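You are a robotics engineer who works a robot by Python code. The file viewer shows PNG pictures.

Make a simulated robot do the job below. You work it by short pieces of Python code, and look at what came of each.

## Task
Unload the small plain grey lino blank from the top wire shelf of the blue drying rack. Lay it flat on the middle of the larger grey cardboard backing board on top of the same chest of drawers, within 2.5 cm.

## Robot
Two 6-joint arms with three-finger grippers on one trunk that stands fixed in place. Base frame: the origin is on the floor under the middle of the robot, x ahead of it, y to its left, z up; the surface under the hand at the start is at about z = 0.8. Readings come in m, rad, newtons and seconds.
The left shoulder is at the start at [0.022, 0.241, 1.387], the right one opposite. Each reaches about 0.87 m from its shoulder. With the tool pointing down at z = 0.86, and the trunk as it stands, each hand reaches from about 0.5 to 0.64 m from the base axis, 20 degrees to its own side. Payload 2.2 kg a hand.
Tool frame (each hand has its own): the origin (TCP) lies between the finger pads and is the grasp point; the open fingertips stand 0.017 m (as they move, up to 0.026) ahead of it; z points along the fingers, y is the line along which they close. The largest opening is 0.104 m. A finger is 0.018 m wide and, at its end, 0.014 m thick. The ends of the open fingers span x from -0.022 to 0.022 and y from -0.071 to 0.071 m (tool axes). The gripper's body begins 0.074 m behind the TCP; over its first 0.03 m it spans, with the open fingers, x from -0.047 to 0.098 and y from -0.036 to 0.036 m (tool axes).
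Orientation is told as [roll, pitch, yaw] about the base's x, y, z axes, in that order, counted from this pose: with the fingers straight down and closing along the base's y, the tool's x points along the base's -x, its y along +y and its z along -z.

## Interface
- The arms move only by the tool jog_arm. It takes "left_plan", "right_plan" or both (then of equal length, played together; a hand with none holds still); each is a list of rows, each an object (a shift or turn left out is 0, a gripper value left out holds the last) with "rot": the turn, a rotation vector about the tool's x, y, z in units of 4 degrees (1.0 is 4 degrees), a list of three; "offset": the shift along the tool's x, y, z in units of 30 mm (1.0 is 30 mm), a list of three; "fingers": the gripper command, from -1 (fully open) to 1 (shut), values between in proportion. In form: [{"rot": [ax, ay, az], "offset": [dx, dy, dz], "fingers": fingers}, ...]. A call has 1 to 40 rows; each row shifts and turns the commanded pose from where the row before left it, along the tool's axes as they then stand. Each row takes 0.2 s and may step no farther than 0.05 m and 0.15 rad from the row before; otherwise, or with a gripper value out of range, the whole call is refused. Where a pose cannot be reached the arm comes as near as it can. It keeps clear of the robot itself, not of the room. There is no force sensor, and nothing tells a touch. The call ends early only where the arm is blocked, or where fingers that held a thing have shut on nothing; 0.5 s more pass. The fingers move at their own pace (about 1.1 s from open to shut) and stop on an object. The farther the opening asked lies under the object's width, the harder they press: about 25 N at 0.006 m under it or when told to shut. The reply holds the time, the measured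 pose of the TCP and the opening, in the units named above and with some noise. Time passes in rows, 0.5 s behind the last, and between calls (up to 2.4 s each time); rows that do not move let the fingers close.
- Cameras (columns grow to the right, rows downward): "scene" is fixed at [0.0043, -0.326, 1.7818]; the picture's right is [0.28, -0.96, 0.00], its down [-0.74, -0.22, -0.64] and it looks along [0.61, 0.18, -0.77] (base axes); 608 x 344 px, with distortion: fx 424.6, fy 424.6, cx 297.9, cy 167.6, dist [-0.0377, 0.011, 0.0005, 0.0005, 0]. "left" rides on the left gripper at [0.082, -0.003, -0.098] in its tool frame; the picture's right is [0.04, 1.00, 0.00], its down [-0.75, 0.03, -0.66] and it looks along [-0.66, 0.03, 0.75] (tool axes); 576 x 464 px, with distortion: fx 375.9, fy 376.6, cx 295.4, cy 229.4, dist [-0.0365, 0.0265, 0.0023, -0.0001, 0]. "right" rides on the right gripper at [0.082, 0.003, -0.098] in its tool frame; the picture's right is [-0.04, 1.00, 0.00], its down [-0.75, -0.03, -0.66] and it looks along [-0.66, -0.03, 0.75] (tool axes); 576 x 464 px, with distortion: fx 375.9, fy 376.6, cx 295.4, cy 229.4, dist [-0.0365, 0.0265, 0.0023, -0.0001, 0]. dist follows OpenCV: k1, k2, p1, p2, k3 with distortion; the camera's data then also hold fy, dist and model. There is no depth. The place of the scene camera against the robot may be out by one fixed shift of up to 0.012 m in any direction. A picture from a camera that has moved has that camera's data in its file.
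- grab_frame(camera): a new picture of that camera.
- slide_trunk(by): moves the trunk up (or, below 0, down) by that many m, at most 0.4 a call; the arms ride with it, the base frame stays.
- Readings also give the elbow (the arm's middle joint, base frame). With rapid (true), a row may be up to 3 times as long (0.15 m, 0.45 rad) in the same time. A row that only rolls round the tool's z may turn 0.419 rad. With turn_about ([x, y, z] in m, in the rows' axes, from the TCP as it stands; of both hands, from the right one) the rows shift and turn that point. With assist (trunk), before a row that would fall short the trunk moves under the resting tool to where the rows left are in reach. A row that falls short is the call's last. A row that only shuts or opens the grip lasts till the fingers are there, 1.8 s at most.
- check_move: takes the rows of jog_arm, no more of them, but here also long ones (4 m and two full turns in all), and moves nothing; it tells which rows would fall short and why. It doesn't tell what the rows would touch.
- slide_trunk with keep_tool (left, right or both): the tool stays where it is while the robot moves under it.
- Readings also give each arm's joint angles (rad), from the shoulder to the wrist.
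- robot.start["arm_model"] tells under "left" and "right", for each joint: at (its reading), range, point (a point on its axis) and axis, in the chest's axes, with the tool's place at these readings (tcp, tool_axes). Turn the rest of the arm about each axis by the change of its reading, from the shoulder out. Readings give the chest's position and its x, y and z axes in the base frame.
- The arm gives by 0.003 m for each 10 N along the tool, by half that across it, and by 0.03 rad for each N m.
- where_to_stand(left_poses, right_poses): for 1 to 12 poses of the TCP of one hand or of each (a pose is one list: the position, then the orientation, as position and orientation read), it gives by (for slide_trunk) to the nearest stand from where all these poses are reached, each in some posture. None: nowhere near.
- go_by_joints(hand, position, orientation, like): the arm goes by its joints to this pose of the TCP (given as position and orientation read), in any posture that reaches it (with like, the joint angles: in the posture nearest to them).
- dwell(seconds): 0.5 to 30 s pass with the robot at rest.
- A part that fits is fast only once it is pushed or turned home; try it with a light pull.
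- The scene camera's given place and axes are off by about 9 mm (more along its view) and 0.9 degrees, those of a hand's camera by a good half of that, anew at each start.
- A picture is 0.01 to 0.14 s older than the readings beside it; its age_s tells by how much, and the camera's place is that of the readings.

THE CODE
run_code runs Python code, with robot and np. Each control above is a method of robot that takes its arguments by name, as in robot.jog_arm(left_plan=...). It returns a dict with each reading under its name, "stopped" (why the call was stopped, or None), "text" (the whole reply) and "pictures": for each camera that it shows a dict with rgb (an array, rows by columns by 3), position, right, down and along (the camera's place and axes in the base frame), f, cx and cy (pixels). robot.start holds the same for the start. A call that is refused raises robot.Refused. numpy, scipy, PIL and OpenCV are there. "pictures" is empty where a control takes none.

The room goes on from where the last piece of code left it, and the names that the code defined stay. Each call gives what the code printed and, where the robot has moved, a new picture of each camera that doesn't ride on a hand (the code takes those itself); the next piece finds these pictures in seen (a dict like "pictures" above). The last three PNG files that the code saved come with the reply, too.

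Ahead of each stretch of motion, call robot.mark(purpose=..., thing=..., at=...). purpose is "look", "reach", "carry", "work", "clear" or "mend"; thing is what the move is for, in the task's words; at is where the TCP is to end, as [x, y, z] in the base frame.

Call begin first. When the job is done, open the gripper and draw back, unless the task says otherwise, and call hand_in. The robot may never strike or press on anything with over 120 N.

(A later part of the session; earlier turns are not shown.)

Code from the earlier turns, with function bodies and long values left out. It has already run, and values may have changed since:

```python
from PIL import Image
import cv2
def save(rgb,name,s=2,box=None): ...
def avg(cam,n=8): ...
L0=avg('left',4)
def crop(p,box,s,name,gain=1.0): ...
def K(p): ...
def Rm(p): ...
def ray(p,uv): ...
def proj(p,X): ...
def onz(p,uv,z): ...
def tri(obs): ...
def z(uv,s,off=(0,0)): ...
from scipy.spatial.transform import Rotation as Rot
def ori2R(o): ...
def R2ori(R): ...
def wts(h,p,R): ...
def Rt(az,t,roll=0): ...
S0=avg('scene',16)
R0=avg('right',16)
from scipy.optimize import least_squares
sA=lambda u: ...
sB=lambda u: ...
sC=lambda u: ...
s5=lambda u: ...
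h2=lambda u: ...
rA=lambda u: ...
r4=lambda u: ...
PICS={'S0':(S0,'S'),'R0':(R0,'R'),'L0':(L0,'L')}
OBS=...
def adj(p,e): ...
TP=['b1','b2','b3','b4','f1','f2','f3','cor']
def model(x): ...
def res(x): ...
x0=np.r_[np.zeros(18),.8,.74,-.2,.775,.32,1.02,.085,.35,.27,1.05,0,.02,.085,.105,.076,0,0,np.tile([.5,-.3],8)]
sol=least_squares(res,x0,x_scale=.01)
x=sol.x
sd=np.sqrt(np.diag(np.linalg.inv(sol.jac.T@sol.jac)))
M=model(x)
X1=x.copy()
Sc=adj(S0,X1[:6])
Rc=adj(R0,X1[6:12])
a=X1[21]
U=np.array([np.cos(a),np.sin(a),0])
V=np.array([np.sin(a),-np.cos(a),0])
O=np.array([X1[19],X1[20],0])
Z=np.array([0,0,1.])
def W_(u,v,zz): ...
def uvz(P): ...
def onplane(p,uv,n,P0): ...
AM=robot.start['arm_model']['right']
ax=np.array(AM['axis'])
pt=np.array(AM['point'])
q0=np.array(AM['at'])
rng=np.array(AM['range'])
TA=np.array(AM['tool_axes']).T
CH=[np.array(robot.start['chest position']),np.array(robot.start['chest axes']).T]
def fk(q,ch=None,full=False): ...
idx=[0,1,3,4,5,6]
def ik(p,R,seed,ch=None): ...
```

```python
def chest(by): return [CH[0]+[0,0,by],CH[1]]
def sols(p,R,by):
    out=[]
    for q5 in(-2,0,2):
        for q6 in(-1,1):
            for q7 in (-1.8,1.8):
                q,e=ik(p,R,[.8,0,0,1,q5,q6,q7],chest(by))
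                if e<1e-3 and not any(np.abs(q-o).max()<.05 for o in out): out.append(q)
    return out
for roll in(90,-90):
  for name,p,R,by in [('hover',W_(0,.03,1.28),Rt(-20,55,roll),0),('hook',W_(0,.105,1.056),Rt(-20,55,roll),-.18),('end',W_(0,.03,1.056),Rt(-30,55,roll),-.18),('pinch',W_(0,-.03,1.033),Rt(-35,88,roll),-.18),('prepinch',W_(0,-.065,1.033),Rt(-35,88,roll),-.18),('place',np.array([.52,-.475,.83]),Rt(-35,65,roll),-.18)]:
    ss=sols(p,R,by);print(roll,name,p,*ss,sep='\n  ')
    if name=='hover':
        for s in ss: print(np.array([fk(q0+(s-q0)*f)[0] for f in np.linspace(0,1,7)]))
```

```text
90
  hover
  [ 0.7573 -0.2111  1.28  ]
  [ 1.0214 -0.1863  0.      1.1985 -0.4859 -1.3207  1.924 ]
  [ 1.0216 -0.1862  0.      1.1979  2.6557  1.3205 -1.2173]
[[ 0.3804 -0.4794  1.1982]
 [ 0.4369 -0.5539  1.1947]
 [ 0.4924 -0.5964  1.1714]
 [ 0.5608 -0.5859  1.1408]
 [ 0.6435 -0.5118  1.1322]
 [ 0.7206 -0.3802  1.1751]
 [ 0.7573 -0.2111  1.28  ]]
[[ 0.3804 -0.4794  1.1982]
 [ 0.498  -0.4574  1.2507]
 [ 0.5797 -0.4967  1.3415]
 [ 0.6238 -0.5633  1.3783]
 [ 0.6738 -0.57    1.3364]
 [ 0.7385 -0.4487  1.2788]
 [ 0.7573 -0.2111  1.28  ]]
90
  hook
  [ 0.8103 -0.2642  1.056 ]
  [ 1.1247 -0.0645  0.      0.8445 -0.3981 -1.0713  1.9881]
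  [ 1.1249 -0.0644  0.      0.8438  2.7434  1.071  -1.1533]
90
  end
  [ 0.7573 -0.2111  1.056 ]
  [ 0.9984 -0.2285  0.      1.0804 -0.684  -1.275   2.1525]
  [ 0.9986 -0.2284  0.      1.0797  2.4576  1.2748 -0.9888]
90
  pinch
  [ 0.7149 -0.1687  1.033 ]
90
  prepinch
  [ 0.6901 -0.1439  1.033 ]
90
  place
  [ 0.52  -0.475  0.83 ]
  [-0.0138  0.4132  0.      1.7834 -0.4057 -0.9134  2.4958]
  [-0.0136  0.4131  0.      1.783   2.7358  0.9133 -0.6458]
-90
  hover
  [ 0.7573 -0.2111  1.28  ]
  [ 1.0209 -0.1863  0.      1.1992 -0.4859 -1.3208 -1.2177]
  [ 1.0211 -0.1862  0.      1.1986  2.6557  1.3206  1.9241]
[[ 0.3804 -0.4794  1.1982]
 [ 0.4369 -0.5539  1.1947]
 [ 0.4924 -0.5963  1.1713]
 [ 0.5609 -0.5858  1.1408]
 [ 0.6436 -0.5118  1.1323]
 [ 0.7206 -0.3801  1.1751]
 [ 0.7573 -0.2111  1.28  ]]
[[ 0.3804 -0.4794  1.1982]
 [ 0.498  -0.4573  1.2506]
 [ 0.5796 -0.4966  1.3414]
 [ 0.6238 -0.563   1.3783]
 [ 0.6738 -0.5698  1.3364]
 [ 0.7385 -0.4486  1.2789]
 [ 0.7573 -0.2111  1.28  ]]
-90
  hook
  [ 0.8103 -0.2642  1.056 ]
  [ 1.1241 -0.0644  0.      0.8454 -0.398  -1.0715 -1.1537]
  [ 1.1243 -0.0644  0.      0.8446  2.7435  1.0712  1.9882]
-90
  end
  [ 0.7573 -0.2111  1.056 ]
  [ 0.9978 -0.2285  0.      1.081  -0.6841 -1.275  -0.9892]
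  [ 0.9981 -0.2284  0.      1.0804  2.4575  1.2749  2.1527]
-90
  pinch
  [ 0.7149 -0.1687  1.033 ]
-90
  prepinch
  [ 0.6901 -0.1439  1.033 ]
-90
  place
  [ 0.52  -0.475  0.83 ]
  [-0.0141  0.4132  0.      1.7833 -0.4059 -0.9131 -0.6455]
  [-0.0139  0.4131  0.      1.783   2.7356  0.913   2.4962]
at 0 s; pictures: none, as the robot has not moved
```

```python
for by in (-.12,-.18):
  for az in(-15,-20,-25,-30):
    R=Rt(az,87,90);d=R[:,2]
    com=W_(0,.007,1.033); edge=com-d*(.037/(d@V))
    out=[]
    for back in (0,.04):
        q,e=ik(edge-d*back,R,[.5,-.2,0,1.5,2.4,1,-1],chest(by));out.append((np.round(q,2).tolist(),round(e,4)))
    print(by,az,uvz(edge),out)
  for az,t in((-10,45),(-10,50),(-20,50),(-20,55),(-25,55),(-20,60)):
    R=Rt(az,t,90);p=W_(0,.122,1.031)-R@[0,-.012,.024]
    print('  hook',az,t,ik(p,R,[1.1,0,0,.8,2.7,1,-1.1],chest(by)),wts('right',p,R))
```

```text
-0.12 -15 [-0.0214 -0.03    1.0352] [([0.43, -0.28, 0.0, 1.45, 2.17, 0.46, -0.9], 0.0), ([0.31, -0.35, 0.0, 1.61, 2.21, 0.46, -1.03], 0.0)]
-0.12 -20 [-0.0173 -0.03    1.0351] [([0.46, -0.31, 0.0, 1.39, 1.93, 0.52, -0.7], 0.0), ([0.35, -0.39, 0.0, 1.54, 1.94, 0.51, -0.81], 0.0)]
-0.12 -25 [-0.0135 -0.03    1.0351] [([0.5, -0.34, 0.0, 1.31, 1.74, 0.6, -0.54], 0.0), ([0.39, -0.4, 0.0, 1.45, 1.75, 0.57, -0.62], 0.0095)]
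-0.12 -30 [-0.0099 -0.03    1.035 ] [([0.55, -0.37, 0.0, 1.22, 1.6, 0.7, -0.4], 0.0), ([0.45, -0.4, 0.0, 1.34, 1.59, 0.65, -0.45], 0.0198)]
  hook -10 45 (array([ 1.4648, -0.0134,  0.    ,  0.0349,  2.8623,  0.7432, -1.2292]), 0.02040602477871035) -0.3
  hook -10 50 (array([ 1.1103, -0.0285,  0.    ,  0.7141,  2.8623,  0.967 , -1.2909]), 0.021985490727901583) -0.3
  hook -20 50 (array([ 1.1349, -0.0409,  0.    ,  0.6772,  2.7772,  0.9986, -1.1253]), 4.356829599906254e-08) -0.3
  hook -20 55 (array([ 1.0533, -0.0502,  0.    ,  0.7909,  2.7276,  0.9516, -1.1092]), 2.7667426244166936e-09) -0.3
  hook -25 55 (array([ 1.0905, -0.0739,  0.    ,  0.7153,  2.6132,  0.962 , -0.9735]), 9.270860386379606e-13) -0.3
  hook -20 60 (array([ 0.9864, -0.0588,  0.    ,  0.8692,  2.6701,  0.8858, -1.0813]), 2.367901198286943e-10) -0.3
-0.18 -15 [-0.0214 -0.03    1.0352] [([0.48, -0.3, 0.0, 1.56, 2.34, 0.58, -1.13], 0.0), ([0.38, -0.38, 0.0, 1.71, 2.36, 0.59, -1.25], 0.0)]
-0.18 -20 [-0.0173 -0.03    1.0351] [([0.51, -0.34, 0.0, 1.5, 2.11, 0.61, -0.95], 0.0), ([0.41, -0.4, 0.0, 1.64, 2.16, 0.6, -1.07], 0.0093)]
-0.18 -25 [-0.0135 -0.03    1.0351] [([0.55, -0.37, 0.0, 1.43, 1.92, 0.66, -0.78], 0.0), ([0.46, -0.4, 0.0, 1.55, 1.98, 0.63, -0.89], 0.0219)]
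-0.18 -30 [-0.0099 -0.03    1.035 ] [([0.59, -0.4, 0.0, 1.34, 1.75, 0.74, -0.63], 0.0), ([0.51, -0.4, 0.0, 1.45, 1.81, 0.68, -0.71], 0.0327)]
  hook -10 45 (array([ 1.3122, -0.034 ,  0.    ,  0.5358,  2.8623,  1.0811, -1.2958]), 0.02993595126342544) -0.3
  hook -10 50 (array([ 1.1785, -0.0352,  0.    ,  0.7675,  2.8623,  1.087 , -1.3158]), 0.025560829823875787) -0.3
  hook -20 50 (array([ 1.2046, -0.0415,  0.    ,  0.7268,  2.8011,  1.1114, -1.1701]), 1.2502742958388716e-10) -0.3
  hook -20 55 (array([ 1.1215, -0.0512,  0.    ,  0.8468,  2.7576,  1.0672, -1.1625]), 3.699494012916117e-11) -0.3
  hook -25 55 (array([ 1.1547, -0.0755,  0.    ,  0.7775,  2.6514,  1.0744, -1.0413]), 6.792507174556798e-09) -0.3
  hook -20 60 (array([ 1.0517, -0.0604,  0.    ,  0.9336,  2.7096,  1.0042, -1.1465]), 9.083754402315887e-11) -0.3
at 0 s; pictures: scene
```

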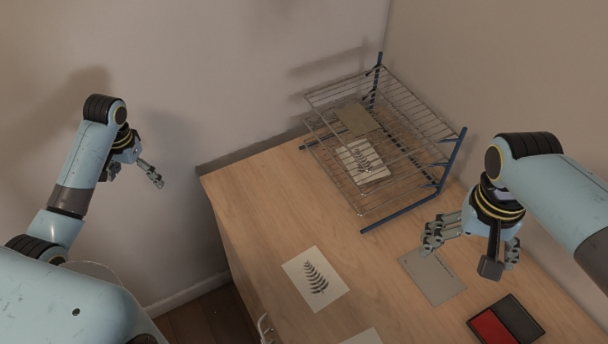

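```python
Rh=Rt(-20,55,90);ph=W_(-.005,0.005,1.265)
qh,e=ik(ph,Rh,[1.02,-.19,0,1.2,-.49,-1.32,1.92]);print(qh,e)
robot.mark(purpose='reach',thing='small plain grey lino blank',at=[float(v) for v in W_(0,.11,1.056)])
try:
    r=robot.go_by_joints(hand='right',position=ph.tolist(),orientation=R2ori(Rh).tolist(),like=qh.tolist());print(r['text'])
    R1=avg('right',8);crop(R1,(0,0,576,464),2,'a.png',1.3)
except robot.Refused as ex: print('refused',ex)
```

```text
[ 0.9378 -0.2316  0.      1.3093 -0.5303 -1.3449  1.9074] 8.077519354223921e-11
refused it found no way there; nothing moved
at 0 s; pictures: scene
```

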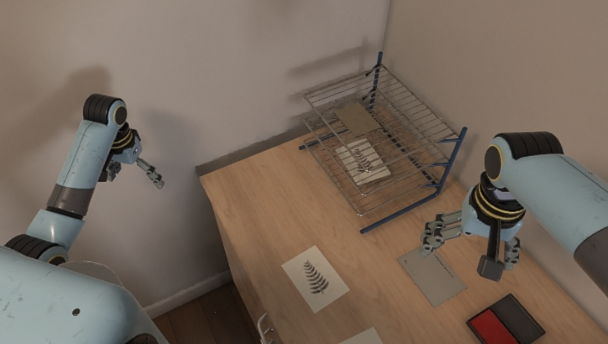

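```python
def pathstat(qa,qb):
    P=np.array([fk(qa+(qb-qa)*f)[0] for f in np.linspace(0,1,31)]);d=P[-1]-P[0];d/=np.linalg.norm(d)
    return round(np.linalg.norm(np.cross(P-P[0],d),axis=1).max(),3),round(min(P[0,2],P[-1,2])-P[:,2].min(),3)
for (u,v,zz,az,t) in [(-.005,.005,1.265,-20,55),(-.005,.005,1.30,-20,55),(-.005,.005,1.30,-20,65),(-.02,.06,1.29,-20,55),(-.06,.03,1.28,-20,55),(-.1,.03,1.28,-20,55),(-.1,.0,1.30,-20,55),(-.15,.03,1.28,-20,55)]:
    for seed in([1.02,-.19,0,1.2,-.49,-1.32,1.92],[1.02,-.19,0,1.2,2.65,1.32,-1.2]):
        q,e=ik(W_(u,v,zz),Rt(az,t,90),seed);print((u,v,zz,az,t),np.round(q,2),round(e,4),pathstat(q0,q))
```

```text
(-0.005, 0.005, 1.265, -20, 55) [ 0.94 -0.23  0.    1.31 -0.53 -1.34  1.91] 0.0 (np.float64(0.201), np.float64(0.081))
(-0.005, 0.005, 1.265, -20, 55) [ 0.94 -0.23  0.    1.31  2.61  1.34 -1.23] 0.0 (np.float64(0.255), np.float64(0.0))
(-0.005, 0.005, 1.3, -20, 55) [ 1.   -0.23  0.    1.3  -0.52 -1.4   1.89] 0.0 (np.float64(0.201), np.float64(0.064))
(-0.005, 0.005, 1.3, -20, 55) [ 1.   -0.23  0.    1.3   2.62  1.4  -1.25] 0.0 (np.float64(0.265), np.float64(0.0))
(-0.005, 0.005, 1.3, -20, 65) [ 0.9  -0.26  0.    1.4  -0.61 -1.22  1.89] 0.0 (np.float64(0.197), np.float64(0.067))
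(-0.005, 0.005, 1.3, -20, 65) [ 0.9  -0.26  0.    1.4   2.53  1.22 -1.25] 0.0 (np.float64(0.224), np.float64(0.0))
(-0.02, 0.06, 1.29, -20, 55) [ 1.05 -0.11  0.    1.18 -0.41 -1.32  1.9 ] 0.0 (np.float64(0.207), np.float64(0.05))
(-0.02, 0.06, 1.29, -20, 55) [ 1.05 -0.11  0.    1.18  2.73  1.32 -1.24] 0.0 (np.float64(0.279), np.float64(0.0))
(-0.06, 0.03, 1.28, -20, 55) [ 0.9  -0.12  0.    1.46 -0.4  -1.44  1.83] 0.0 (np.float64(0.171), np.float64(0.055))
(-0.06, 0.03, 1.28, -20, 55) [ 0.9  -0.12  0.    1.46  2.74  1.44 -1.31] 0.0 (np.float64(0.247), np.float64(0.0))
(-0.1, 0.03, 1.28, -20, 55) [ 0.84 -0.05  0.    1.61 -0.34 -1.51  1.79] 0.0 (np.float64(0.148), np.float64(0.048))
(-0.1, 0.03, 1.28, -20, 55) [ 0.84 -0.05  0.    1.61  2.8   1.51 -1.35] 0.0 (np.float64(0.235), np.float64(0.0))
(-0.1, 0.0, 1.3, -20, 55) [ 0.84 -0.12  0.    1.69 -0.41 -1.59  1.76] 0.0 (np.float64(0.145), np.float64(0.049))
(-0.1, 0.0, 1.3, -20, 55) [ 0.84 -0.12  0.    1.69  2.74  1.59 -1.39] 0.0 (np.float64(0.231), np.float64(0.0))
(-0.15, 0.03, 1.28, -20, 55) [ 0.77  0.05  0.    1.76 -0.23 -1.6   1.78] 0.0 (np.float64(0.122), np.float64(0.041))
(-0.15, 0.03, 1.28, -20, 55) [ 0.77  0.03  0.    1.76  2.86  1.59 -1.37] 0.0072 (np.float64(0.222), np.float64(0.0))
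at 0 s; pictures: none, as the robot has not moved
```

```python
def toolpose(r): return np.array(r['right_position']),ori2R(r['right_orientation'])
p_,R_=toolpose(robot.start)
CAMt=R_.T@(R0['position']-p_);CAMR=R_.T@Rm(R0);print(CAMt,CAMR)
def camat(p,R):
    q=dict(R0);q['position']=p+R@CAMt;q['right'],q['down'],q['along']=(R@CAMR).T;return q
BL=np.array([M[k] for k in('blFL','blBL','blBR','blFR')])
for (u,v,zz) in [(-.04,.03,1.31),(-.05,.04,1.295),(-.035,.045,1.30),(-.06,.03,1.30)]:
    q,e=ik(W_(u,v,zz),Rh,qh);print((u,v,zz),pathstat(q0,q))
    for dz in(0,-.14):print(np.round(proj(camat(W_(u,v,zz+dz),Rh),np.vstack([BL,W_(0,0,1.028),M['topFR']]))).tolist())
```

```text
[ 0.0825  0.003  -0.0982] [[-0.0429 -0.7536 -0.6559]
 [ 0.9991 -0.0335 -0.0269]
 [-0.0017 -0.6564  0.7544]]
(-0.04, 0.03, 1.31) (np.float64(0.184), np.float64(0.045))
[[-47.0, -76.0], [82.0, -24.0], [80.0, 112.0], [-28.0, 104.0], [-118.0, 2.0], [-76.0, 241.0]]
[[88.0, -79.0], [212.0, -16.0], [191.0, 153.0], [84.0, 155.0], [-2.0, 31.0], [17.0, 333.0]]
(-0.05, 0.04, 1.295) (np.float64(0.18), np.float64(0.047))
[[-65.0, -111.0], [79.0, -45.0], [77.0, 102.0], [-39.0, 91.0], [-144.0, -25.0], [-91.0, 239.0]]
[[84.0, -126.0], [221.0, -42.0], [197.0, 143.0], [81.0, 143.0], [-19.0, -2.0], [7.0, 339.0]]
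(-0.035, 0.045, 1.3) (np.float64(0.191), np.float64(0.046))
[[-76.0, -81.0], [69.0, -24.0], [68.0, 119.0], [-50.0, 112.0], [-155.0, 3.0], [-101.0, 258.0]]
[[64.0, -84.0], [204.0, -15.0], [183.0, 165.0], [64.0, 171.0], [-38.0, 38.0], [-7.0, 362.0]]
(-0.06, 0.03, 1.3) (np.float64(0.172), np.float64(0.046))
[[-47.0, -121.0], [89.0, -55.0], [86.0, 90.0], [-25.0, 76.0], [-121.0, -39.0], [-75.0, 220.0]]
[[102.0, -141.0], [229.0, -55.0], [205.0, 127.0], [96.0, 120.0], [6.0, -24.0], [24.0, 310.0]]
at 0 s; pictures: none, as the robot has not moved
```

```python
ph=W_(-.03,0.02,1.32);qh,e=ik(ph,Rh,qh);print(qh,e,pathstat(q0,qh))
try:
    r=robot.go_by_joints(hand='right',position=ph.tolist(),orientation=R2ori(Rh).tolist(),like=qh.tolist());print(r['text'])
    R1=avg('right',8);crop(R1,(0,0,576,464),2,'a.png',1.3)
except robot.Refused as ex: print('refused',ex)
```

```text
[ 1.0209 -0.1738  0.      1.3585 -0.46   -1.4611  1.8469] 2.7122332253216196e-14 (np.float64(0.189), np.float64(0.045))
refused it found no way there; nothing moved
at 0 s; pictures: scene
```

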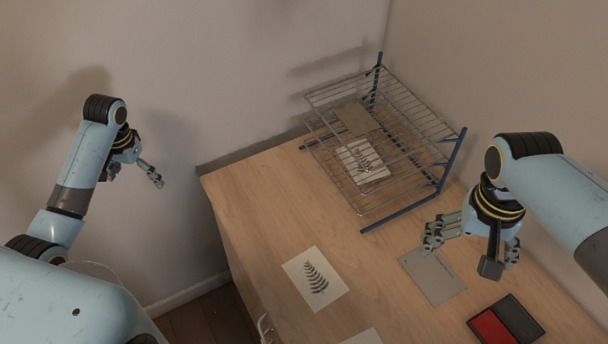

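```python
from scipy.spatial.transform import Slerp
def rows_from(p,R,poses):
    rows=[]
    for ps in poses:
        p2,R2=ps[0],ps[1]
        row={'offset':(R.T@(p2-p)/.03).tolist(),'rot':(Rot.from_matrix(R.T@R2).as_rotvec()/np.radians(4)).tolist()}
        if len(ps)>2 and ps[2] is not None: row['fingers']=float(ps[2])
        rows.append(row);p,R=p2,R2
    return rows
def line(p,R,p2,R2,n,f=None,ease=False):
    rv=Rot.from_matrix(R.T@R2).as_rotvec();out=[]
    for i in range(1,n+1):
        s=i/n
        if ease:s=s*s*(3-2*s)
        out.append((p+(p2-p)*s,R@Rot.from_rotvec(rv*s).as_matrix(),f))
    return out
r=robot.check_move(right_plan=rows_from(p_,R_,line(p_,R_,ph,Rh,20)));print(r['text'])
r=robot.check_move(right_plan=rows_from(p_,R_,line(p_,R_,ph,Rt(-20,55,-90),20)));print(r['text'])
```

```text
right hand would fall short: row 9, 10, 11, 12, 13, 14, 15, 16, 17, 18, 19, 20 (row 9: joint 2 at its end (1 is at the shoulder); short by 0.013 m and 0.052 rad; another posture of the arm reaches the last pose; with assist the robot looks for a place from which the rows are in reach)
right hand would fall short: row 5, 6, 7, 8, 9, 10, 11, 12, 13, 14, 15, 16, 17, 18, 19, 20 (row 5: joint 2 at its end (1 is at the shoulder); short by 0.014 m and 0.035 rad; another posture of the arm reaches the last pose; with assist the robot looks for a place from which the rows are in reach)
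at 0 s; pictures: scene
```

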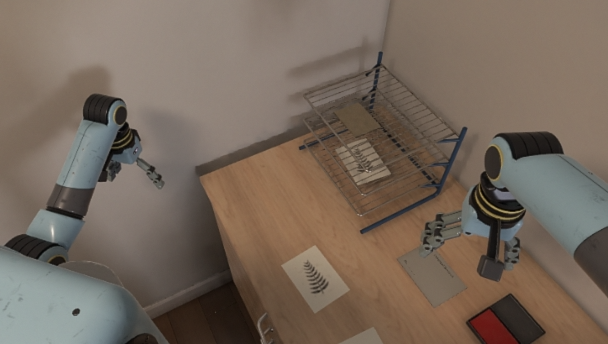

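```python
ph=W_(-.01,0.02,1.30)
for s in (.85,.75,.65,.55,.45,.35):
    pw=p_+(ph-p_)*s;pw[2]=1.30 if s>.6 else 1.28
    q,e=ik(pw,Rh,qh);st=pathstat(q0,q);print(s,pw,q,round(e,4),st)
    if e>1e-3 or st[1]>.05: continue
    try:
        r=robot.go_by_joints(hand='right',position=pw.tolist(),orientation=R2ori(Rh).tolist(),like=q.tolist());print(r['text'])
        R1=avg('right',8);crop(R1,(0,0,576,464),2,'a.png',1.3);break
    except robot.Refused as ex: print('refused',ex)
```

```text
0.85 [ 0.6888 -0.2513  1.3   ] [ 0.887  -0.1355  0.      1.5829 -0.4196 -1.534   1.7856] 0.0 (np.float64(0.158), np.float64(0.049))
refused it found no way there; nothing moved
0.75 [ 0.6526 -0.2781  1.3   ] [ 0.8167 -0.0734  0.      1.753  -0.3574 -1.6262  1.7465] 0.0 (np.float64(0.134), np.float64(0.045))
refused it found no way there; nothing moved
0.65 [ 0.6164 -0.3049  1.3   ] [ 0.755   0.0136  0.      1.9044 -0.2736 -1.7176  1.7381] 0.0 (np.float64(0.112), np.float64(0.042))
refused it found no way there; nothing moved
0.55 [ 0.5802 -0.3317  1.28  ] [ 0.6447  0.1353  0.      2.0446 -0.157  -1.7587  1.7864] 0.0 (np.float64(0.093), np.float64(0.045))
refused it found no way there; nothing moved
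0.45 [ 0.544  -0.3585  1.28  ] [ 0.5786  0.3048  0.      2.1658  0.0026 -1.8225  1.8827] 0.0 (np.float64(0.073), np.float64(0.039))
refused it found no way there; nothing moved
0.35 [ 0.5078 -0.3853  1.28  ] [ 0.4946  0.5459  0.      2.2724  0.2202 -1.8325  2.0638] 0.0 (np.float64(0.054), np.float64(0.031))
refused it found no way there; nothing moved
at 0 s; pictures: scene
```

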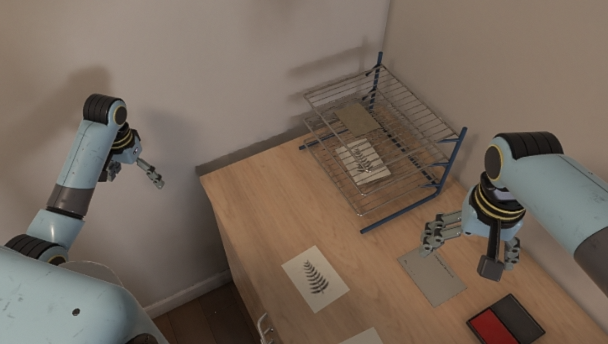

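```python
ph=W_(-.01,0.02,1.29)
LN=line(p_,R_,ph,Rh,20)
for i in (3,5,7,9,11,13,15):
    pw,Rw,_=LN[i]
    for seed in ([.4,.8,0,2,.6,-1.8,1.8],[.8,0,0,1.6,2.7,1.6,-1.4]):
        q,e=ik(pw,Rw,seed);print(i,pw,np.round(q,2),round(e,4),pathstat(q0,q))
for pw in ([.55,-.42,1.30],[.6,-.40,1.30],[.62,-.38,1.32],[.65,-.36,1.33]):
  for az,t,ro in((-20,55,90),(0,55,90),(10,60,60),(20,60,30)):
    q,e=ik(np.array(pw),Rt(az,t,ro),[.4,.5,0,2,.3,-1.6,1.8]);print(pw,az,t,ro,np.round(q,2),round(e,4),pathstat(q0,q))
```

```text
3 [ 0.4535 -0.4255  1.216 ] [ 0.53  0.92  0.    1.91  1.15 -2.01  0.72] 0.0164 (np.float64(0.018), np.float64(0.005))
3 [ 0.4535 -0.4255  1.216 ] [ 0.49  0.13  0.    1.97  2.86  2.01 -2.94] 0.1961 (np.float64(0.251), np.float64(0.0))
5 [ 0.4897 -0.3987  1.2252] [ 0.61  0.77  0.    1.89  0.99 -2.01  0.86] 0.0154 (np.float64(0.03), np.float64(0.009))
5 [ 0.4897 -0.3987  1.2252] [ 0.57  0.07  0.    1.95  2.86  2.01 -2.74] 0.1713 (np.float64(0.252), np.float64(0.0))
7 [ 0.5259 -0.3719  1.2345] [ 0.68  0.6   0.    1.86  0.79 -2.01  0.98] 0.0106 (np.float64(0.046), np.float64(0.016))
7 [ 0.5259 -0.3719  1.2345] [ 0.65  0.02  0.    1.92  2.86  2.01 -2.54] 0.143 (np.float64(0.255), np.float64(0.002))
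9 [ 0.5621 -0.3451  1.2437] [ 0.75  0.43  0.    1.83  0.56 -2.01  1.08] 0.0001 (np.float64(0.065), np.float64(0.023))
9 [ 0.5621 -0.3451  1.2437] [ 0.72 -0.02  0.    1.89  2.86  2.01 -2.34] 0.1137 (np.float64(0.259), np.float64(0.001))
11 [ 0.5983 -0.3183  1.253 ] [ 0.79  0.28  0.    1.79  0.34 -1.93  1.18] 0.0 (np.float64(0.085), np.float64(0.031))
11 [ 0.5983 -0.3183  1.253 ] [ 0.79 -0.05  0.    1.83  2.86  1.97 -2.14] 0.0879 (np.float64(0.262), np.float64(0.0))
13 [ 0.6345 -0.2915  1.2623] [ 0.82  0.14  0.    1.73  0.12 -1.82  1.29] 0.0 (np.float64(0.107), np.float64(0.039))
13 [ 0.6345 -0.2915  1.2623] [ 0.81 -0.07  0.    1.74  2.86  1.82 -1.93] 0.0615 (np.float64(0.255), np.float64(0.0))
15 [ 0.6707 -0.2647  1.2715] [ 0.86  0.01  0.    1.63 -0.09 -1.68  1.44] 0.0 (np.float64(0.133), np.float64(0.046))
15 [ 0.6707 -0.2647  1.2715] [ 0.86 -0.09  0.    1.63  2.86  1.66 -1.72] 0.0312 (np.float64(0.254), np.float64(0.0))
[0.55, -0.42, 1.3] -20 55 90 [ 0.61  0.59  0.    2.09  0.28 -1.75  2.02] 0.0 (np.float64(0.057), np.float64(0.012))
[0.55, -0.42, 1.3] 0 55 90 [ 0.51  0.9   0.    2.04  0.79 -1.43  1.94] 0.0 (np.float64(0.035), np.float64(0.0))
[0.55, -0.42, 1.3] 10 60 60 [ 0.38  1.09  0.    2.01  1.02 -1.09  1.32] 0.0 (np.float64(0.03), np.float64(0.0))
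[0.55, -0.42, 1.3] 20 60 30 [ 0.37  1.14  0.    1.92  1.29 -1.01  0.53] 0.0 (np.float64(0.025), np.float64(0.0))
[0.6, -0.4, 1.3] -20 55 90 [ 0.71  0.39  0.    1.92  0.09 -1.71  1.87] 0.0 (np.float64(0.081), np.float64(0.014))
[0.6, -0.4, 1.3] 0 55 90 [ 0.67  0.62  0.    1.89  0.59 -1.54  1.76] 0.0 (np.float64(0.057), np.float64(0.0))
[0.6, -0.4, 1.3] 10 60 60 [ 0.59  0.75  0.    1.87  0.83 -1.31  1.13] 0.0 (np.float64(0.047), np.float64(0.0))
[0.6, -0.4, 1.3] 20 60 30 [ 0.6   0.81  0.    1.78  1.06 -1.26  0.41] 0.0 (np.float64(0.044), np.float64(0.0))
[0.62, -0.38, 1.32] -20 55 90 [ 0.8   0.28  0.    1.85 -0.01 -1.73  1.81] 0.0 (np.float64(0.095), np.float64(0.011))
[0.62, -0.38, 1.32] 0 55 90 [ 0.77  0.5   0.    1.84  0.49 -1.61  1.7 ] 0.0 (np.float64(0.07), np.float64(0.0))
[0.62, -0.38, 1.32] 10 60 60 [ 0.71  0.62  0.    1.83  0.74 -1.42  1.09] 0.0 (np.float64(0.058), np.float64(0.0))
[0.62, -0.38, 1.32] 20 60 30 [ 0.72  0.68  0.    1.74  0.96 -1.37  0.4 ] 0.0 (np.float64(0.055), np.float64(0.0))
[0.65, -0.36, 1.33] -20 55 90 [ 0.88  0.18  0.    1.74 -0.1  -1.68  1.78] 0.0 (np.float64(0.114), np.float64(0.009))
[0.65, -0.36, 1.33] 0 55 90 [ 0.86  0.38  0.    1.73  0.37 -1.61  1.63] 0.0 (np.float64(0.088), np.float64(0.0))
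[0.65, -0.36, 1.33] 10 60 60 [ 0.8   0.48  0.    1.73  0.62 -1.46  1.02] 0.0 (np.float64(0.075), np.float64(0.0))
[0.65, -0.36, 1.33] 20 60 30 [ 0.82  0.55  0.    1.65  0.84 -1.43  0.34] 0.0 (np.float64(0.073), np.float64(0.0))
at 0 s; pictures: none, as the robot has not moved
```

```python
cands=[([.72,-.25,1.30],0,55,90),([.66,-.32,1.30],0,55,90),([.6,-.38,1.28],0,55,90),([.6,-.38,1.27],10,55,60),([.55,-.41,1.26],10,50,50),([.5,-.44,1.24],10,40,30)]
for pw,az,t,ro in cands:
    pw=np.array(pw);Rw=Rt(az,t,ro)
    q,e=ik(pw,Rw,[.6,.5,0,1.8,.5,-1.6,1.5]);st=pathstat(q0,q);print(pw,q,round(e,4),st)
    if e>1e-3 or st[1]>.05: continue
    try:
        r=robot.go_by_joints(hand='right',position=pw.tolist(),orientation=R2ori(Rw).tolist(),like=q.tolist());print(r['text'])
        R1=avg('right',8);crop(R1,(0,0,576,464),2,'a.png',1.3);break
    except robot.Refused as ex: print('refused',ex)
```

```text
[ 0.72 -0.25  1.3 ] [ 0.9298  0.0205  0.      1.495   0.0206 -1.4585  1.5692] 0.0 (np.float64(0.145), np.float64(0.03))
refused it found no way there; nothing moved
[ 0.66 -0.32  1.3 ] [ 0.8088  0.2471  0.      1.7409  0.244  -1.5782  1.6122] 0.0 (np.float64(0.098), np.float64(0.017))
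refused it found no way there; nothing moved
[ 0.6  -0.38  1.28] [ 0.6248  0.5557  0.      1.9247  0.5206 -1.534   1.7548] 0.0 (np.float64(0.06), np.float64(0.012))
refused it found no way there; nothing moved
[ 0.6  -0.38  1.27] [ 0.592   0.6507  0.      1.8732  0.7479 -1.4243  1.1102] 0.0 (np.float64(0.052), np.float64(0.006))
time_s: 2.2
left_position: [0.5006, 0.2416, 0.979]
left_orientation: [0.0, 0.001, 0.001]
left_width: 0.1041
left_joint angles: [0.457, -0.002, 0.0, 1.538, -0.002, -1.99, 0.0]
left_elbow: [0.1989, 0.2424, 1.0916]
right_position: [0.6004, -0.3799, 1.2699]
right_orientation: [0.886, -0.421, -1.076]
right_width: 0.1039
right_joint angles: [-0.555, 2.492, 0.0, 1.871, 2.716, 0.183, 0.719]
right_elbow: [0.1917, -0.448, 1.6016]
trunk travel left (down, up): [-0.579, 0.163]
chest position: [0.0021, -0.0008, 1.3868]
chest axes: [[1.0, 0.0, -0.0067], [0.0, 1.0, 0.0002], [0.0067, -0.0002, 1.0]]
at 2 s; pictures: scene, a.png
```

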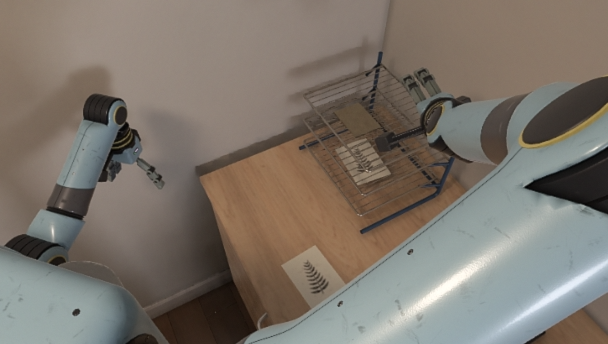

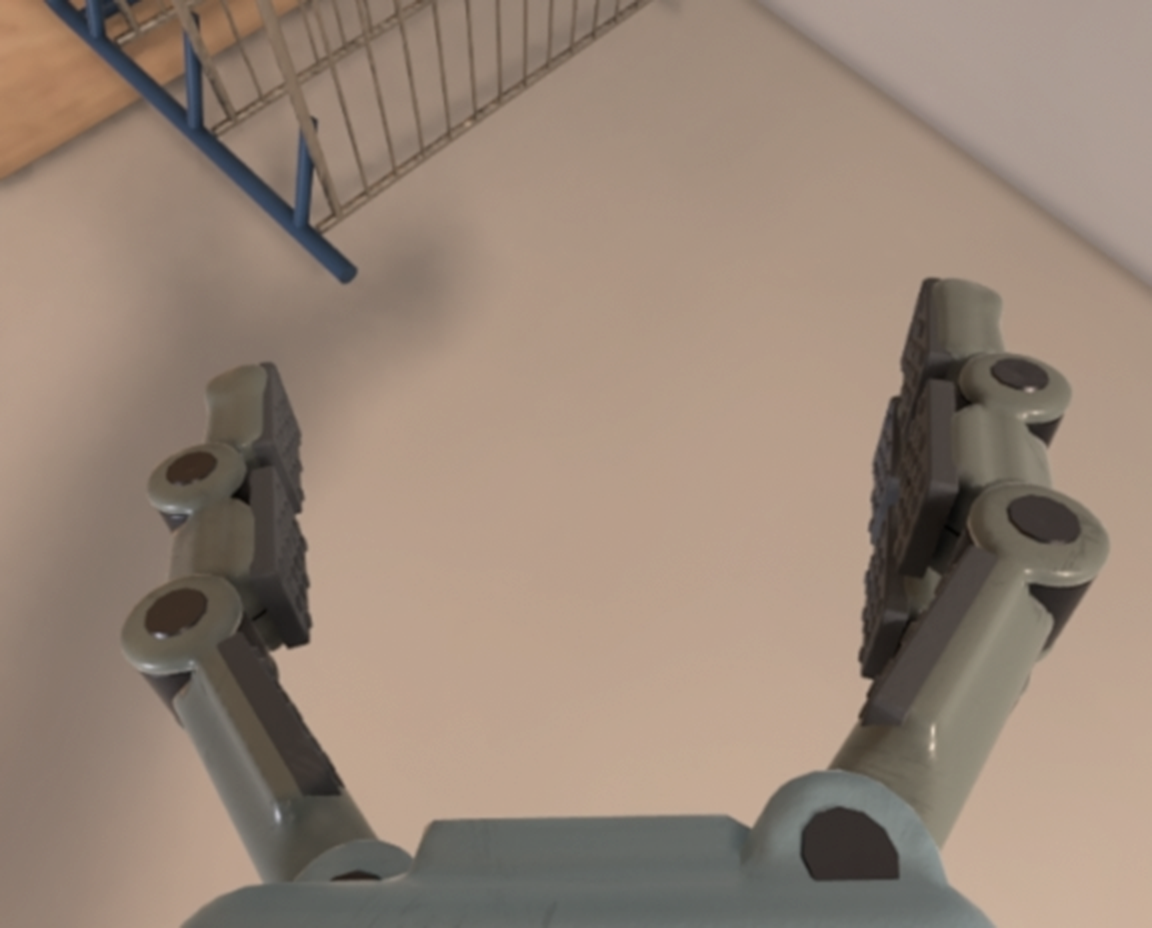

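```python
last=r
print('floor/wall',uvz(onz(Sc,h2((380,600)),0)),uvz(onz(Sc,h2((460,563)),0)))
print('back edge',uvz(onz(Rc,h2((0,240)),.791)),uvz(onz(Rc,h2((500,530)),.791)))
print('handle',uvz(onplane(Sc,h2((525,650)),V,W_(0,-.33,0))))
print('wood thing',uvz(onz(Rc,h2((100,35)),.791)),uvz(onz(Rc,h2((0,0)),.791)))
uw=.29
def lightline(P,uv):
    s=onplane(Sc,uv,U,W_(uw,0,0));d=P-s;d/=np.linalg.norm(d);print(uvz(s),uvz(P),np.array([d@U,d@V,d[2]]));return s,d
Ls=[lightline(M['postL'],h2((731,75))),lightline(M['topFL'],h2((577,148))),lightline(M['midFL'],h2((577,197)))]
qc=np.array(last['right_joint angles'])
for seed in([1.02,-.19,0,1.2,-.49,-1.32,1.92],[1.02,-.19,0,1.2,2.65,1.32,-1.2]):
    q,e=ik(W_(-.01,.02,1.27),Rh,seed);print(q,pathstat(qc,q))
im=np.clip((R0['rgb']/255.)**.7*300,0,255).astype(np.uint8);save(im,'a.png',2)
```

```text
floor/wall [ 0.2556 -0.5042  0.    ] [ 0.2523 -0.3169  0.    ]
back edge [-0.6665  0.3543  0.791 ] [-0.2137  0.3468  0.791 ]
handle [-0.2295 -0.33    0.6797]
wood thing [-0.6607  0.1705  0.791 ] [-0.7098  0.1916  0.791 ]
[0.29   0.2935 1.0335] [0.1726 0.2608 1.0626] [-0.9369 -0.2616  0.2318]
[0.29   0.0257 0.9947] [0.152  0.     1.0285] [-0.9557 -0.1782  0.2344]
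[0.29   0.0232 0.9008] [0.152  0.     0.9378] [-0.9534 -0.1601  0.2559]
[ 0.9628 -0.1963  0.      1.2833 -0.4943 -1.3413  1.9042] (np.float64(0.173), np.float64(0.111))
[ 0.963  -0.1962  0.      1.2827  2.6473  1.3411 -1.2371] (np.float64(0.213), np.float64(0.071))
at 2 s; pictures: a.png
```

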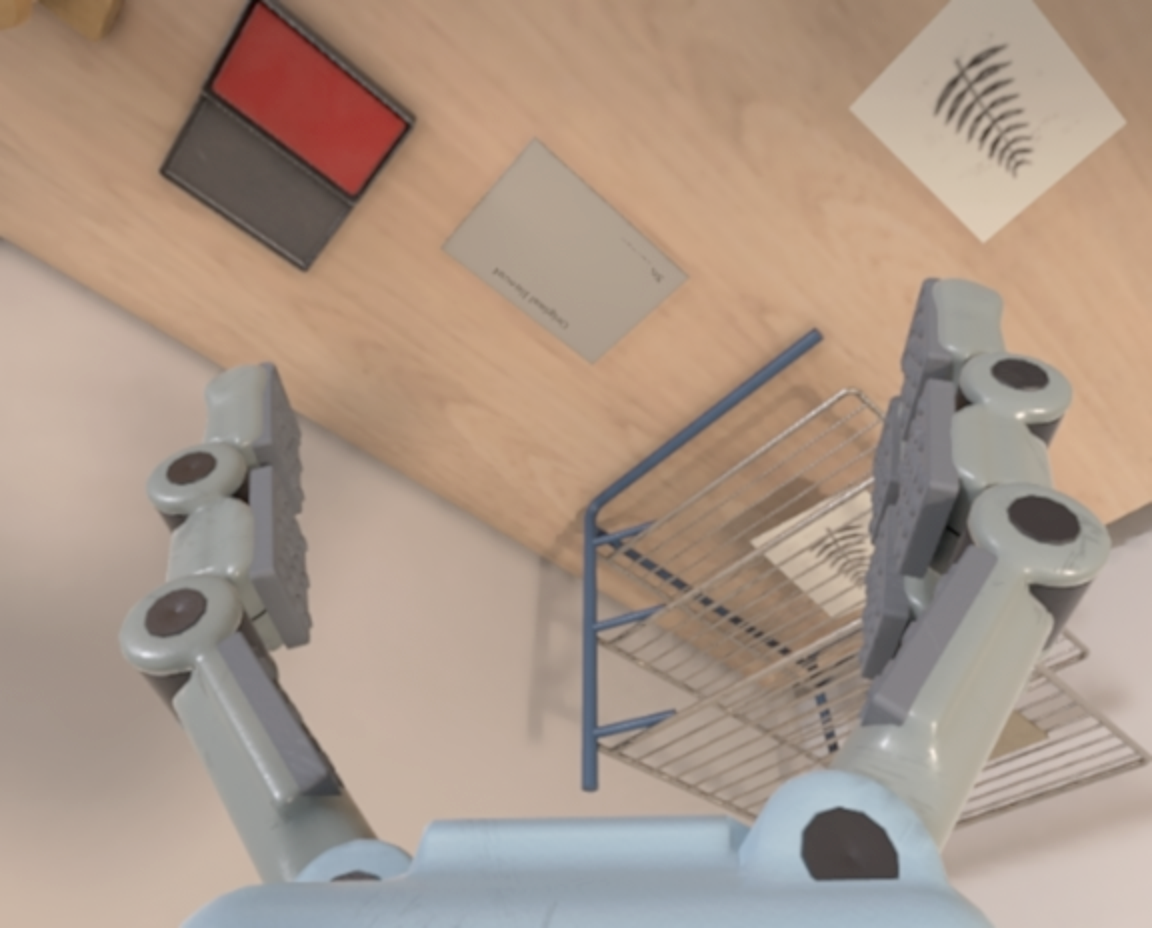

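```python
axn=ax/np.maximum(np.linalg.norm(ax,axis=1,keepdims=True),1e-9)
def fkv(Q,ch=None):
    ch=ch or CH;n=len(Q);R=np.tile(np.eye(3),(n,1,1));t=np.zeros((n,3));A=[];P=[]
    for i in idx:
        A.append(R@axn[i]);P.append(R@pt[i]+t)
        Ri=Rot.from_rotvec(np.outer(Q[:,i]-q0[i],axn[i])).as_matrix()
        t=t+np.einsum('nij,nj->ni',R,pt[i]-Ri@pt[i]);R=R@Ri
    p=R@np.array(AM['tcp'])+t
    J=np.stack([np.concatenate([np.cross(a_,p-p0)@ch[1].T,a_@ch[1].T],1) for a_,p0 in zip(A,P)],2)
    return ch[0]+p@ch[1].T,ch[1]@R@TA,J
pc,Rc_=toolpose(last);print(pc-fk(qc)[0],Rot.from_matrix(Rc_@fk(qc)[1].T).as_rotvec())
ph=W_(0,.01,1.275);qA,e=ik(ph,Rh,[1.02,-.19,0,1.2,-.49,-1.32,1.92])
from scipy.interpolate import CubicSpline
ss=np.linspace(0,1,41);kn=np.linspace(0,1,7)
def mk(y,s=ss):
    Kn=np.zeros((7,7));Kn[0]=qc;Kn[-1]=qA;Kn[1:-1,idx]=y.reshape(5,6);cs=CubicSpline(kn,Kn);return cs(s),cs(s,1)
def cost(y):
    Q,dQ=mk(y);p,R,J=fkv(Q);tw=np.einsum('nij,nj->ni',J,dQ[:,idx])
    u_,s_,vt=np.linalg.svd(J*np.array([1,1,1,.3,.3,.3])[:,None]);nc=np.abs(np.einsum('nj,nj->n',vt[:,-1],dQ[:,idx]))
    w=np.exp(-((Q[:,1]-np.pi/2)/.25)**2)+np.exp(-(Q[:,5]/.25)**2)
    return np.r_[(tw[:,:3]/.2).ravel(),(.7*tw[:,3:]).ravel(),(.35*dQ).ravel(),2.5*w*nc,30*np.maximum(0,1.22-p[:,2]),20*np.maximum(0,np.abs(Q[:,5])-1.8),20*np.maximum(0,Q[:,4]-2.75)]
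y0=(qc+(qA-qc)*kn[1:-1,None])[:,idx].ravel()
so=least_squares(cost,y0,max_nfev=80)
Q,dQ=mk(so.x,np.linspace(0,1,25));P,RR,J=fkv(Q)
for i in range(25):print(np.round(Q[i],2),P[i],RR[i][:,2],round(np.linalg.norm(Rot.from_matrix(RR[i].T@RR[max(i-1,0)]).as_rotvec()),3))
rows=rows_from(P[0],RR[0],list(zip(P[1:],RR[1:])))
print(robot.check_move(right_plan=rows)['text'])
```

```text
[ 0.0004  0.0007 -0.0003] [-0.0028 -0.0002  0.0025]
[-0.56  2.49  0.    1.87  2.72  0.18  0.72] [ 0.6    -0.3806  1.2702] [ 0.8047  0.14   -0.5771] 0.0
[-0.54  2.41  0.    1.92  2.66  0.27  0.71] [ 0.5919 -0.3822  1.2706] [ 0.8444  0.1645 -0.5099] 0.084
[-0.51  2.3   0.    1.96  2.57  0.32  0.72] [ 0.5805 -0.3848  1.2719] [ 0.8729  0.2028 -0.4439] 0.088
[-0.47  2.17  0.    2.    2.45  0.33  0.75] [ 0.5676 -0.387   1.2742] [ 0.8927  0.2501 -0.375 ] 0.096
[-0.43  2.02  0.    2.02  2.33  0.31  0.78] [ 0.5547 -0.3881  1.277 ] [ 0.9053  0.299  -0.3019] 0.099
[-0.37  1.86  0.    2.03  2.2   0.27  0.8 ] [ 0.5435 -0.3884  1.2794] [ 0.9117  0.3422 -0.2274] 0.095
[-0.3   1.69  0.    2.04  2.07  0.2   0.82] [ 0.5355 -0.3882  1.2808] [ 0.9137  0.3749 -0.1568] 0.084
[-0.23  1.53  0.    2.03  1.97  0.11  0.83] [ 0.532  -0.3878  1.2805] [ 0.9133  0.396  -0.096 ] 0.067
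[-0.15  1.37  0.    2.01  1.89  0.01  0.81] [ 0.5339 -0.387   1.2788] [ 0.9113  0.4089 -0.0489] 0.05
[-0.07  1.23  0.    1.98  1.85 -0.09  0.76] [ 0.5406 -0.385   1.2766] [ 0.907   0.4209 -0.0152] 0.037
[ 0.01  1.1   0.    1.93  1.81 -0.2   0.72] [ 0.5504 -0.3795  1.2748] [0.8982 0.4395 0.0102] 0.033
[ 0.1   0.98  0.    1.89  1.76 -0.31  0.69] [ 0.5622 -0.3696  1.2738] [0.8858 0.4632 0.0289] 0.034
[ 0.17  0.87  0.    1.86  1.68 -0.41  0.71] [ 0.5756 -0.3561  1.273 ] [0.875  0.4828 0.0369] 0.027
[ 0.24  0.77  0.    1.83  1.53 -0.49  0.8 ] [ 0.5907 -0.3414  1.2714] [0.8742 0.4848 0.0286] 0.022
[ 0.31  0.67  0.    1.82  1.34 -0.57  0.93] [ 0.608  -0.3278  1.2693] [0.8865 0.4629 0.0046] 0.045
[ 0.37  0.57  0.    1.8   1.12 -0.64  1.08] [ 0.6266 -0.316   1.2676] [ 0.9086  0.4167 -0.0297] 0.071
[ 0.43  0.47  0.    1.8   0.9  -0.72  1.23] [ 0.6453 -0.3053  1.267 ] [ 0.9335  0.3519 -0.0701] 0.089
[ 0.48  0.37  0.    1.78  0.68 -0.81  1.35] [ 0.6627 -0.2936  1.2674] [ 0.9535  0.2781 -0.117 ] 0.097
[ 0.54  0.26  0.    1.77  0.47 -0.9   1.45] [ 0.6783 -0.2811  1.2685] [ 0.9649  0.1987 -0.1719] 0.104
[ 0.6   0.16  0.    1.74  0.28 -1.    1.52] [ 0.6919 -0.2681  1.2698] [ 0.9648  0.117  -0.2356] 0.111
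[ 0.67  0.06  0.    1.69  0.1  -1.09  1.59] [ 0.7036 -0.2543  1.271 ] [ 0.951   0.0365 -0.3073] 0.116
[ 0.73 -0.03  0.    1.63 -0.07 -1.18  1.66] [ 0.7137 -0.2395  1.2719] [ 0.9225 -0.0409 -0.3839] 0.12
[ 0.81 -0.11  0.    1.54 -0.24 -1.25  1.73] [ 0.723  -0.2239  1.2727] [ 0.8806 -0.1163 -0.4594] 0.121
[ 0.89 -0.18  0.    1.42 -0.39 -1.31  1.81] [ 0.7325 -0.2089  1.2738] [ 0.8283 -0.1942 -0.5257] 0.119
[ 0.98 -0.23  0.    1.27 -0.52 -1.35  1.92] [ 0.7432 -0.197   1.275 ] [ 0.7698 -0.2802 -0.5736] 0.117
right hand would fall short: row 16, 17, 18, 19, 20, 21, 22, 23, 24 (row 16: joint 2 at its end (1 is at the shoulder); short by 0.022 m and 0.087 rad; another posture of the arm reaches the last pose; with assist the robot looks for a place from which the rows are in reach)
at 2 s; pictures: scene
```

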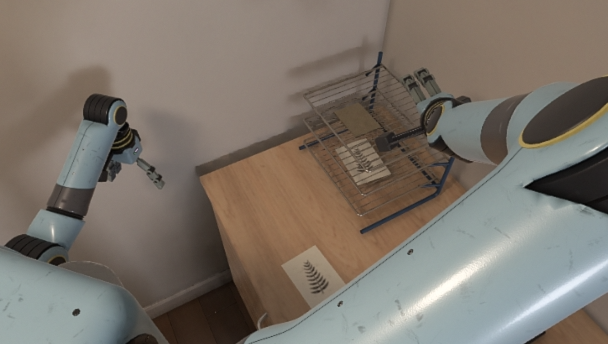

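```python
def jseg(qa,qb,mr=.11,mp=.03,mq=.2):
    n=1
    while True:
        Q=qa+(qb-qa)*np.linspace(0,1,n+1)[:,None];P,RR,_=fkv(Q)
        dr=np.linalg.norm(Rot.from_matrix(RR[:-1].transpose(0,2,1)@RR[1:]).as_rotvec(),axis=1).max()
        if dr<=mr and np.linalg.norm(np.diff(P,axis=0),axis=1).max()<=mp and np.abs(qb-qa).max()/n<=mq: return Q[1:]
        n+=1
def natdir(q):
    J=fkv(q[None])[2][0];n=np.linalg.svd(J*np.array([1,1,1,.3,.3,.3])[:,None])[2][-1]
    e=np.zeros(6);e[1]=-1;d=e-(e@n)*n;o=np.zeros(7);o[idx]=d/abs(d[1]);return o,n
def variant(qs,step,beyond,nb=1,na=2):
    d,n=natdir(qs)
    pre=[qs-d*step*k for k in range(nb,0,-1)];post=[qs+d*step*k for k in range(1,na+1)]
    Q=np.vstack([qc[None],jseg(qc,pre[0]),*pre[1:],qs,*post,jseg(post[-1],qA)])
    P,RR,_=fkv(Q);P[:,1]-=beyond*np.exp(-((Q[:,1]-np.pi/2)/.3)**2)
    return Q,P,RR
for qs in ([-.2,np.pi/2,0,2.03,2.0,-.3,.8],[-.1,np.pi/2,0,2.03,2.0,-.5,.8],[-.2,np.pi/2,0,2.03,2.0,.3,.8]):
    qs=np.array(qs);print(qs,*natdir(qs))
    for step in (.09,):
        for bey in (0,.002,.004):
            Q,P,RR=variant(qs,step,bey)
            print(step,bey,len(Q),P[:,2].min().round(3),robot.check_move(right_plan=rows_from(P[0],RR[0],list(zip(P[1:],RR[1:]))))['text'][:170])
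```

```text
[-0.2     1.5708  0.      2.03    2.     -0.3     0.8   ] [-0.0895 -1.      0.     -0.      0.2588  0.1244 -0.1927] [ 0.236  -0.3364  0.     -0.6822 -0.328   0.508 ]
0.09 0 36 1.165 right hand would fall short: row 8, 9, 10, 11, 12, 13, 14, 15, 16, 17, 18, 19, 20, 21, 22, 23, 24, 25, 26, 33, 34, 35 (row 8: joint 4 at its end (1 is at the shoulder); s
0.09 0.002 36 1.165 every row is in reach
0.09 0.004 36 1.165 every row is in reach
[-0.1     1.5708  0.      2.03    2.     -0.5     0.8   ] [-0.1641 -1.      0.     -0.      0.328   0.228  -0.2177] [ 0.3055 -0.4354  0.     -0.6105 -0.4245  0.4052]
0.09 0 35 1.174 right hand would fall short: row 8, 9, 10, 11, 12, 13, 14, 15, 16, 17, 18, 19, 20, 21, 22, 23, 24, 25, 26, 32, 33, 34 (row 8: joint 4 at its end (1 is at the shoulder); s
0.09 0.002 35 1.174 every row is in reach
0.09 0.004 35 1.174 every row is in reach
[-0.2     1.5708  0.      2.03    2.      0.3     0.8   ] [-0.1574 -1.      0.      0.     -0.1923  0.2187  0.3388] [ 0.3003 -0.4281 -0.      0.3669 -0.4173 -0.6464]
0.09 0 37 1.206 right hand would fall short: row 24, 25, 26, 27, 28, 29, 30, 31, 32, 33, 34, 35, 36 (row 24: joint 2 at its end (1 is at the shoulder); short by 0.009 m and 0.017 rad; an
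0.09 0.002 37 1.206 right hand would fall short: row 9 (row 9: the arm can't take that pose from this posture; short by 0.014 m and 0.07 rad; another posture of the arm reaches the last pose
0.09 0.004 37 1.206 right hand would fall short: row 9 (row 9: the arm can't take that pose from this posture; short by 0.019 m and 0.105 rad; another posture of the arm reaches the last pos
at 2 s; pictures: scene
```

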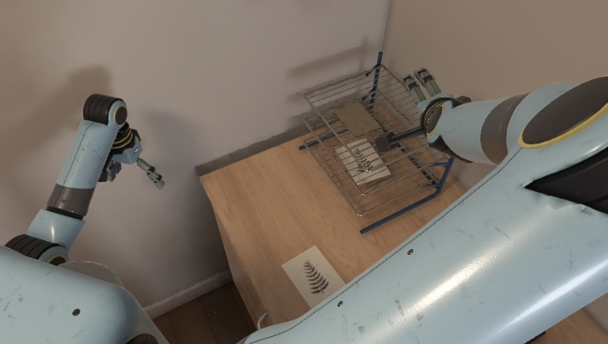

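```python
uw=.268
Ls=[lightline(M['postL'],h2((731,75))),lightline(M['topFL'],h2((577,148))),lightline(M['midFL'],h2((577,197))),lightline(np.array([.5007,.242,1.19]),h2((180,175)))]
A_=np.zeros((3,3));b_=np.zeros(3)
for o,d in Ls:
    m=np.eye(3)-np.outer(d,d);A_+=m;b_+=m@o
LP=np.linalg.solve(A_,b_);print('light',LP,uvz(LP))
g=S0['rgb'].astype(float);im=np.clip((g-90)*3.2,0,255).astype(np.uint8);im=cv2.resize(im,None,fx=2,fy=2,interpolation=cv2.INTER_CUBIC)
Q,P,RR=variant(np.array([-.1,np.pi/2,0,2.03,2.0,-.5,.8]),.09,.003)
for L_,col in((LP,(255,0,0)),(W_(-2.7,-.55,1.8),(0,0,255))):
  for q in Q:
    e=fk(q,full=True)[2][3]+[0,-.06,0];d=e-L_;s=L_+d*((W_(uw,0,0)-L_)@U)/(d@U);uv=proj(Sc,s)[0]
    cv2.circle(im,(int(uv[0]*2),int(uv[1]*2)),4,col,-1)
Image.fromarray(im).save('a.png')
S1=avg('scene',6);save(np.clip((S1['rgb'].astype(float)-90)*3.2,0,255).astype(np.uint8),'b.png',2)
```

```text
[0.268  0.2761 1.0518] [0.1726 0.2608 1.0626] [-0.9812 -0.1575  0.1112]
[0.268  0.0148 1.0138] [0.152  0.     1.0285] [-0.9843 -0.1255  0.1245]
[0.268  0.0123 0.9222] [0.152  0.     0.9378] [-0.9857 -0.1045  0.1323]
[ 0.268  -0.4876  1.1679] [ 0.1389 -0.4719  1.19  ] [-0.9787  0.1189  0.1675]
light [-0.8058 -1.4465  1.3448] [-1.9788 -0.2013  1.3448]
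at 2 s; pictures: a.png, b.png
```

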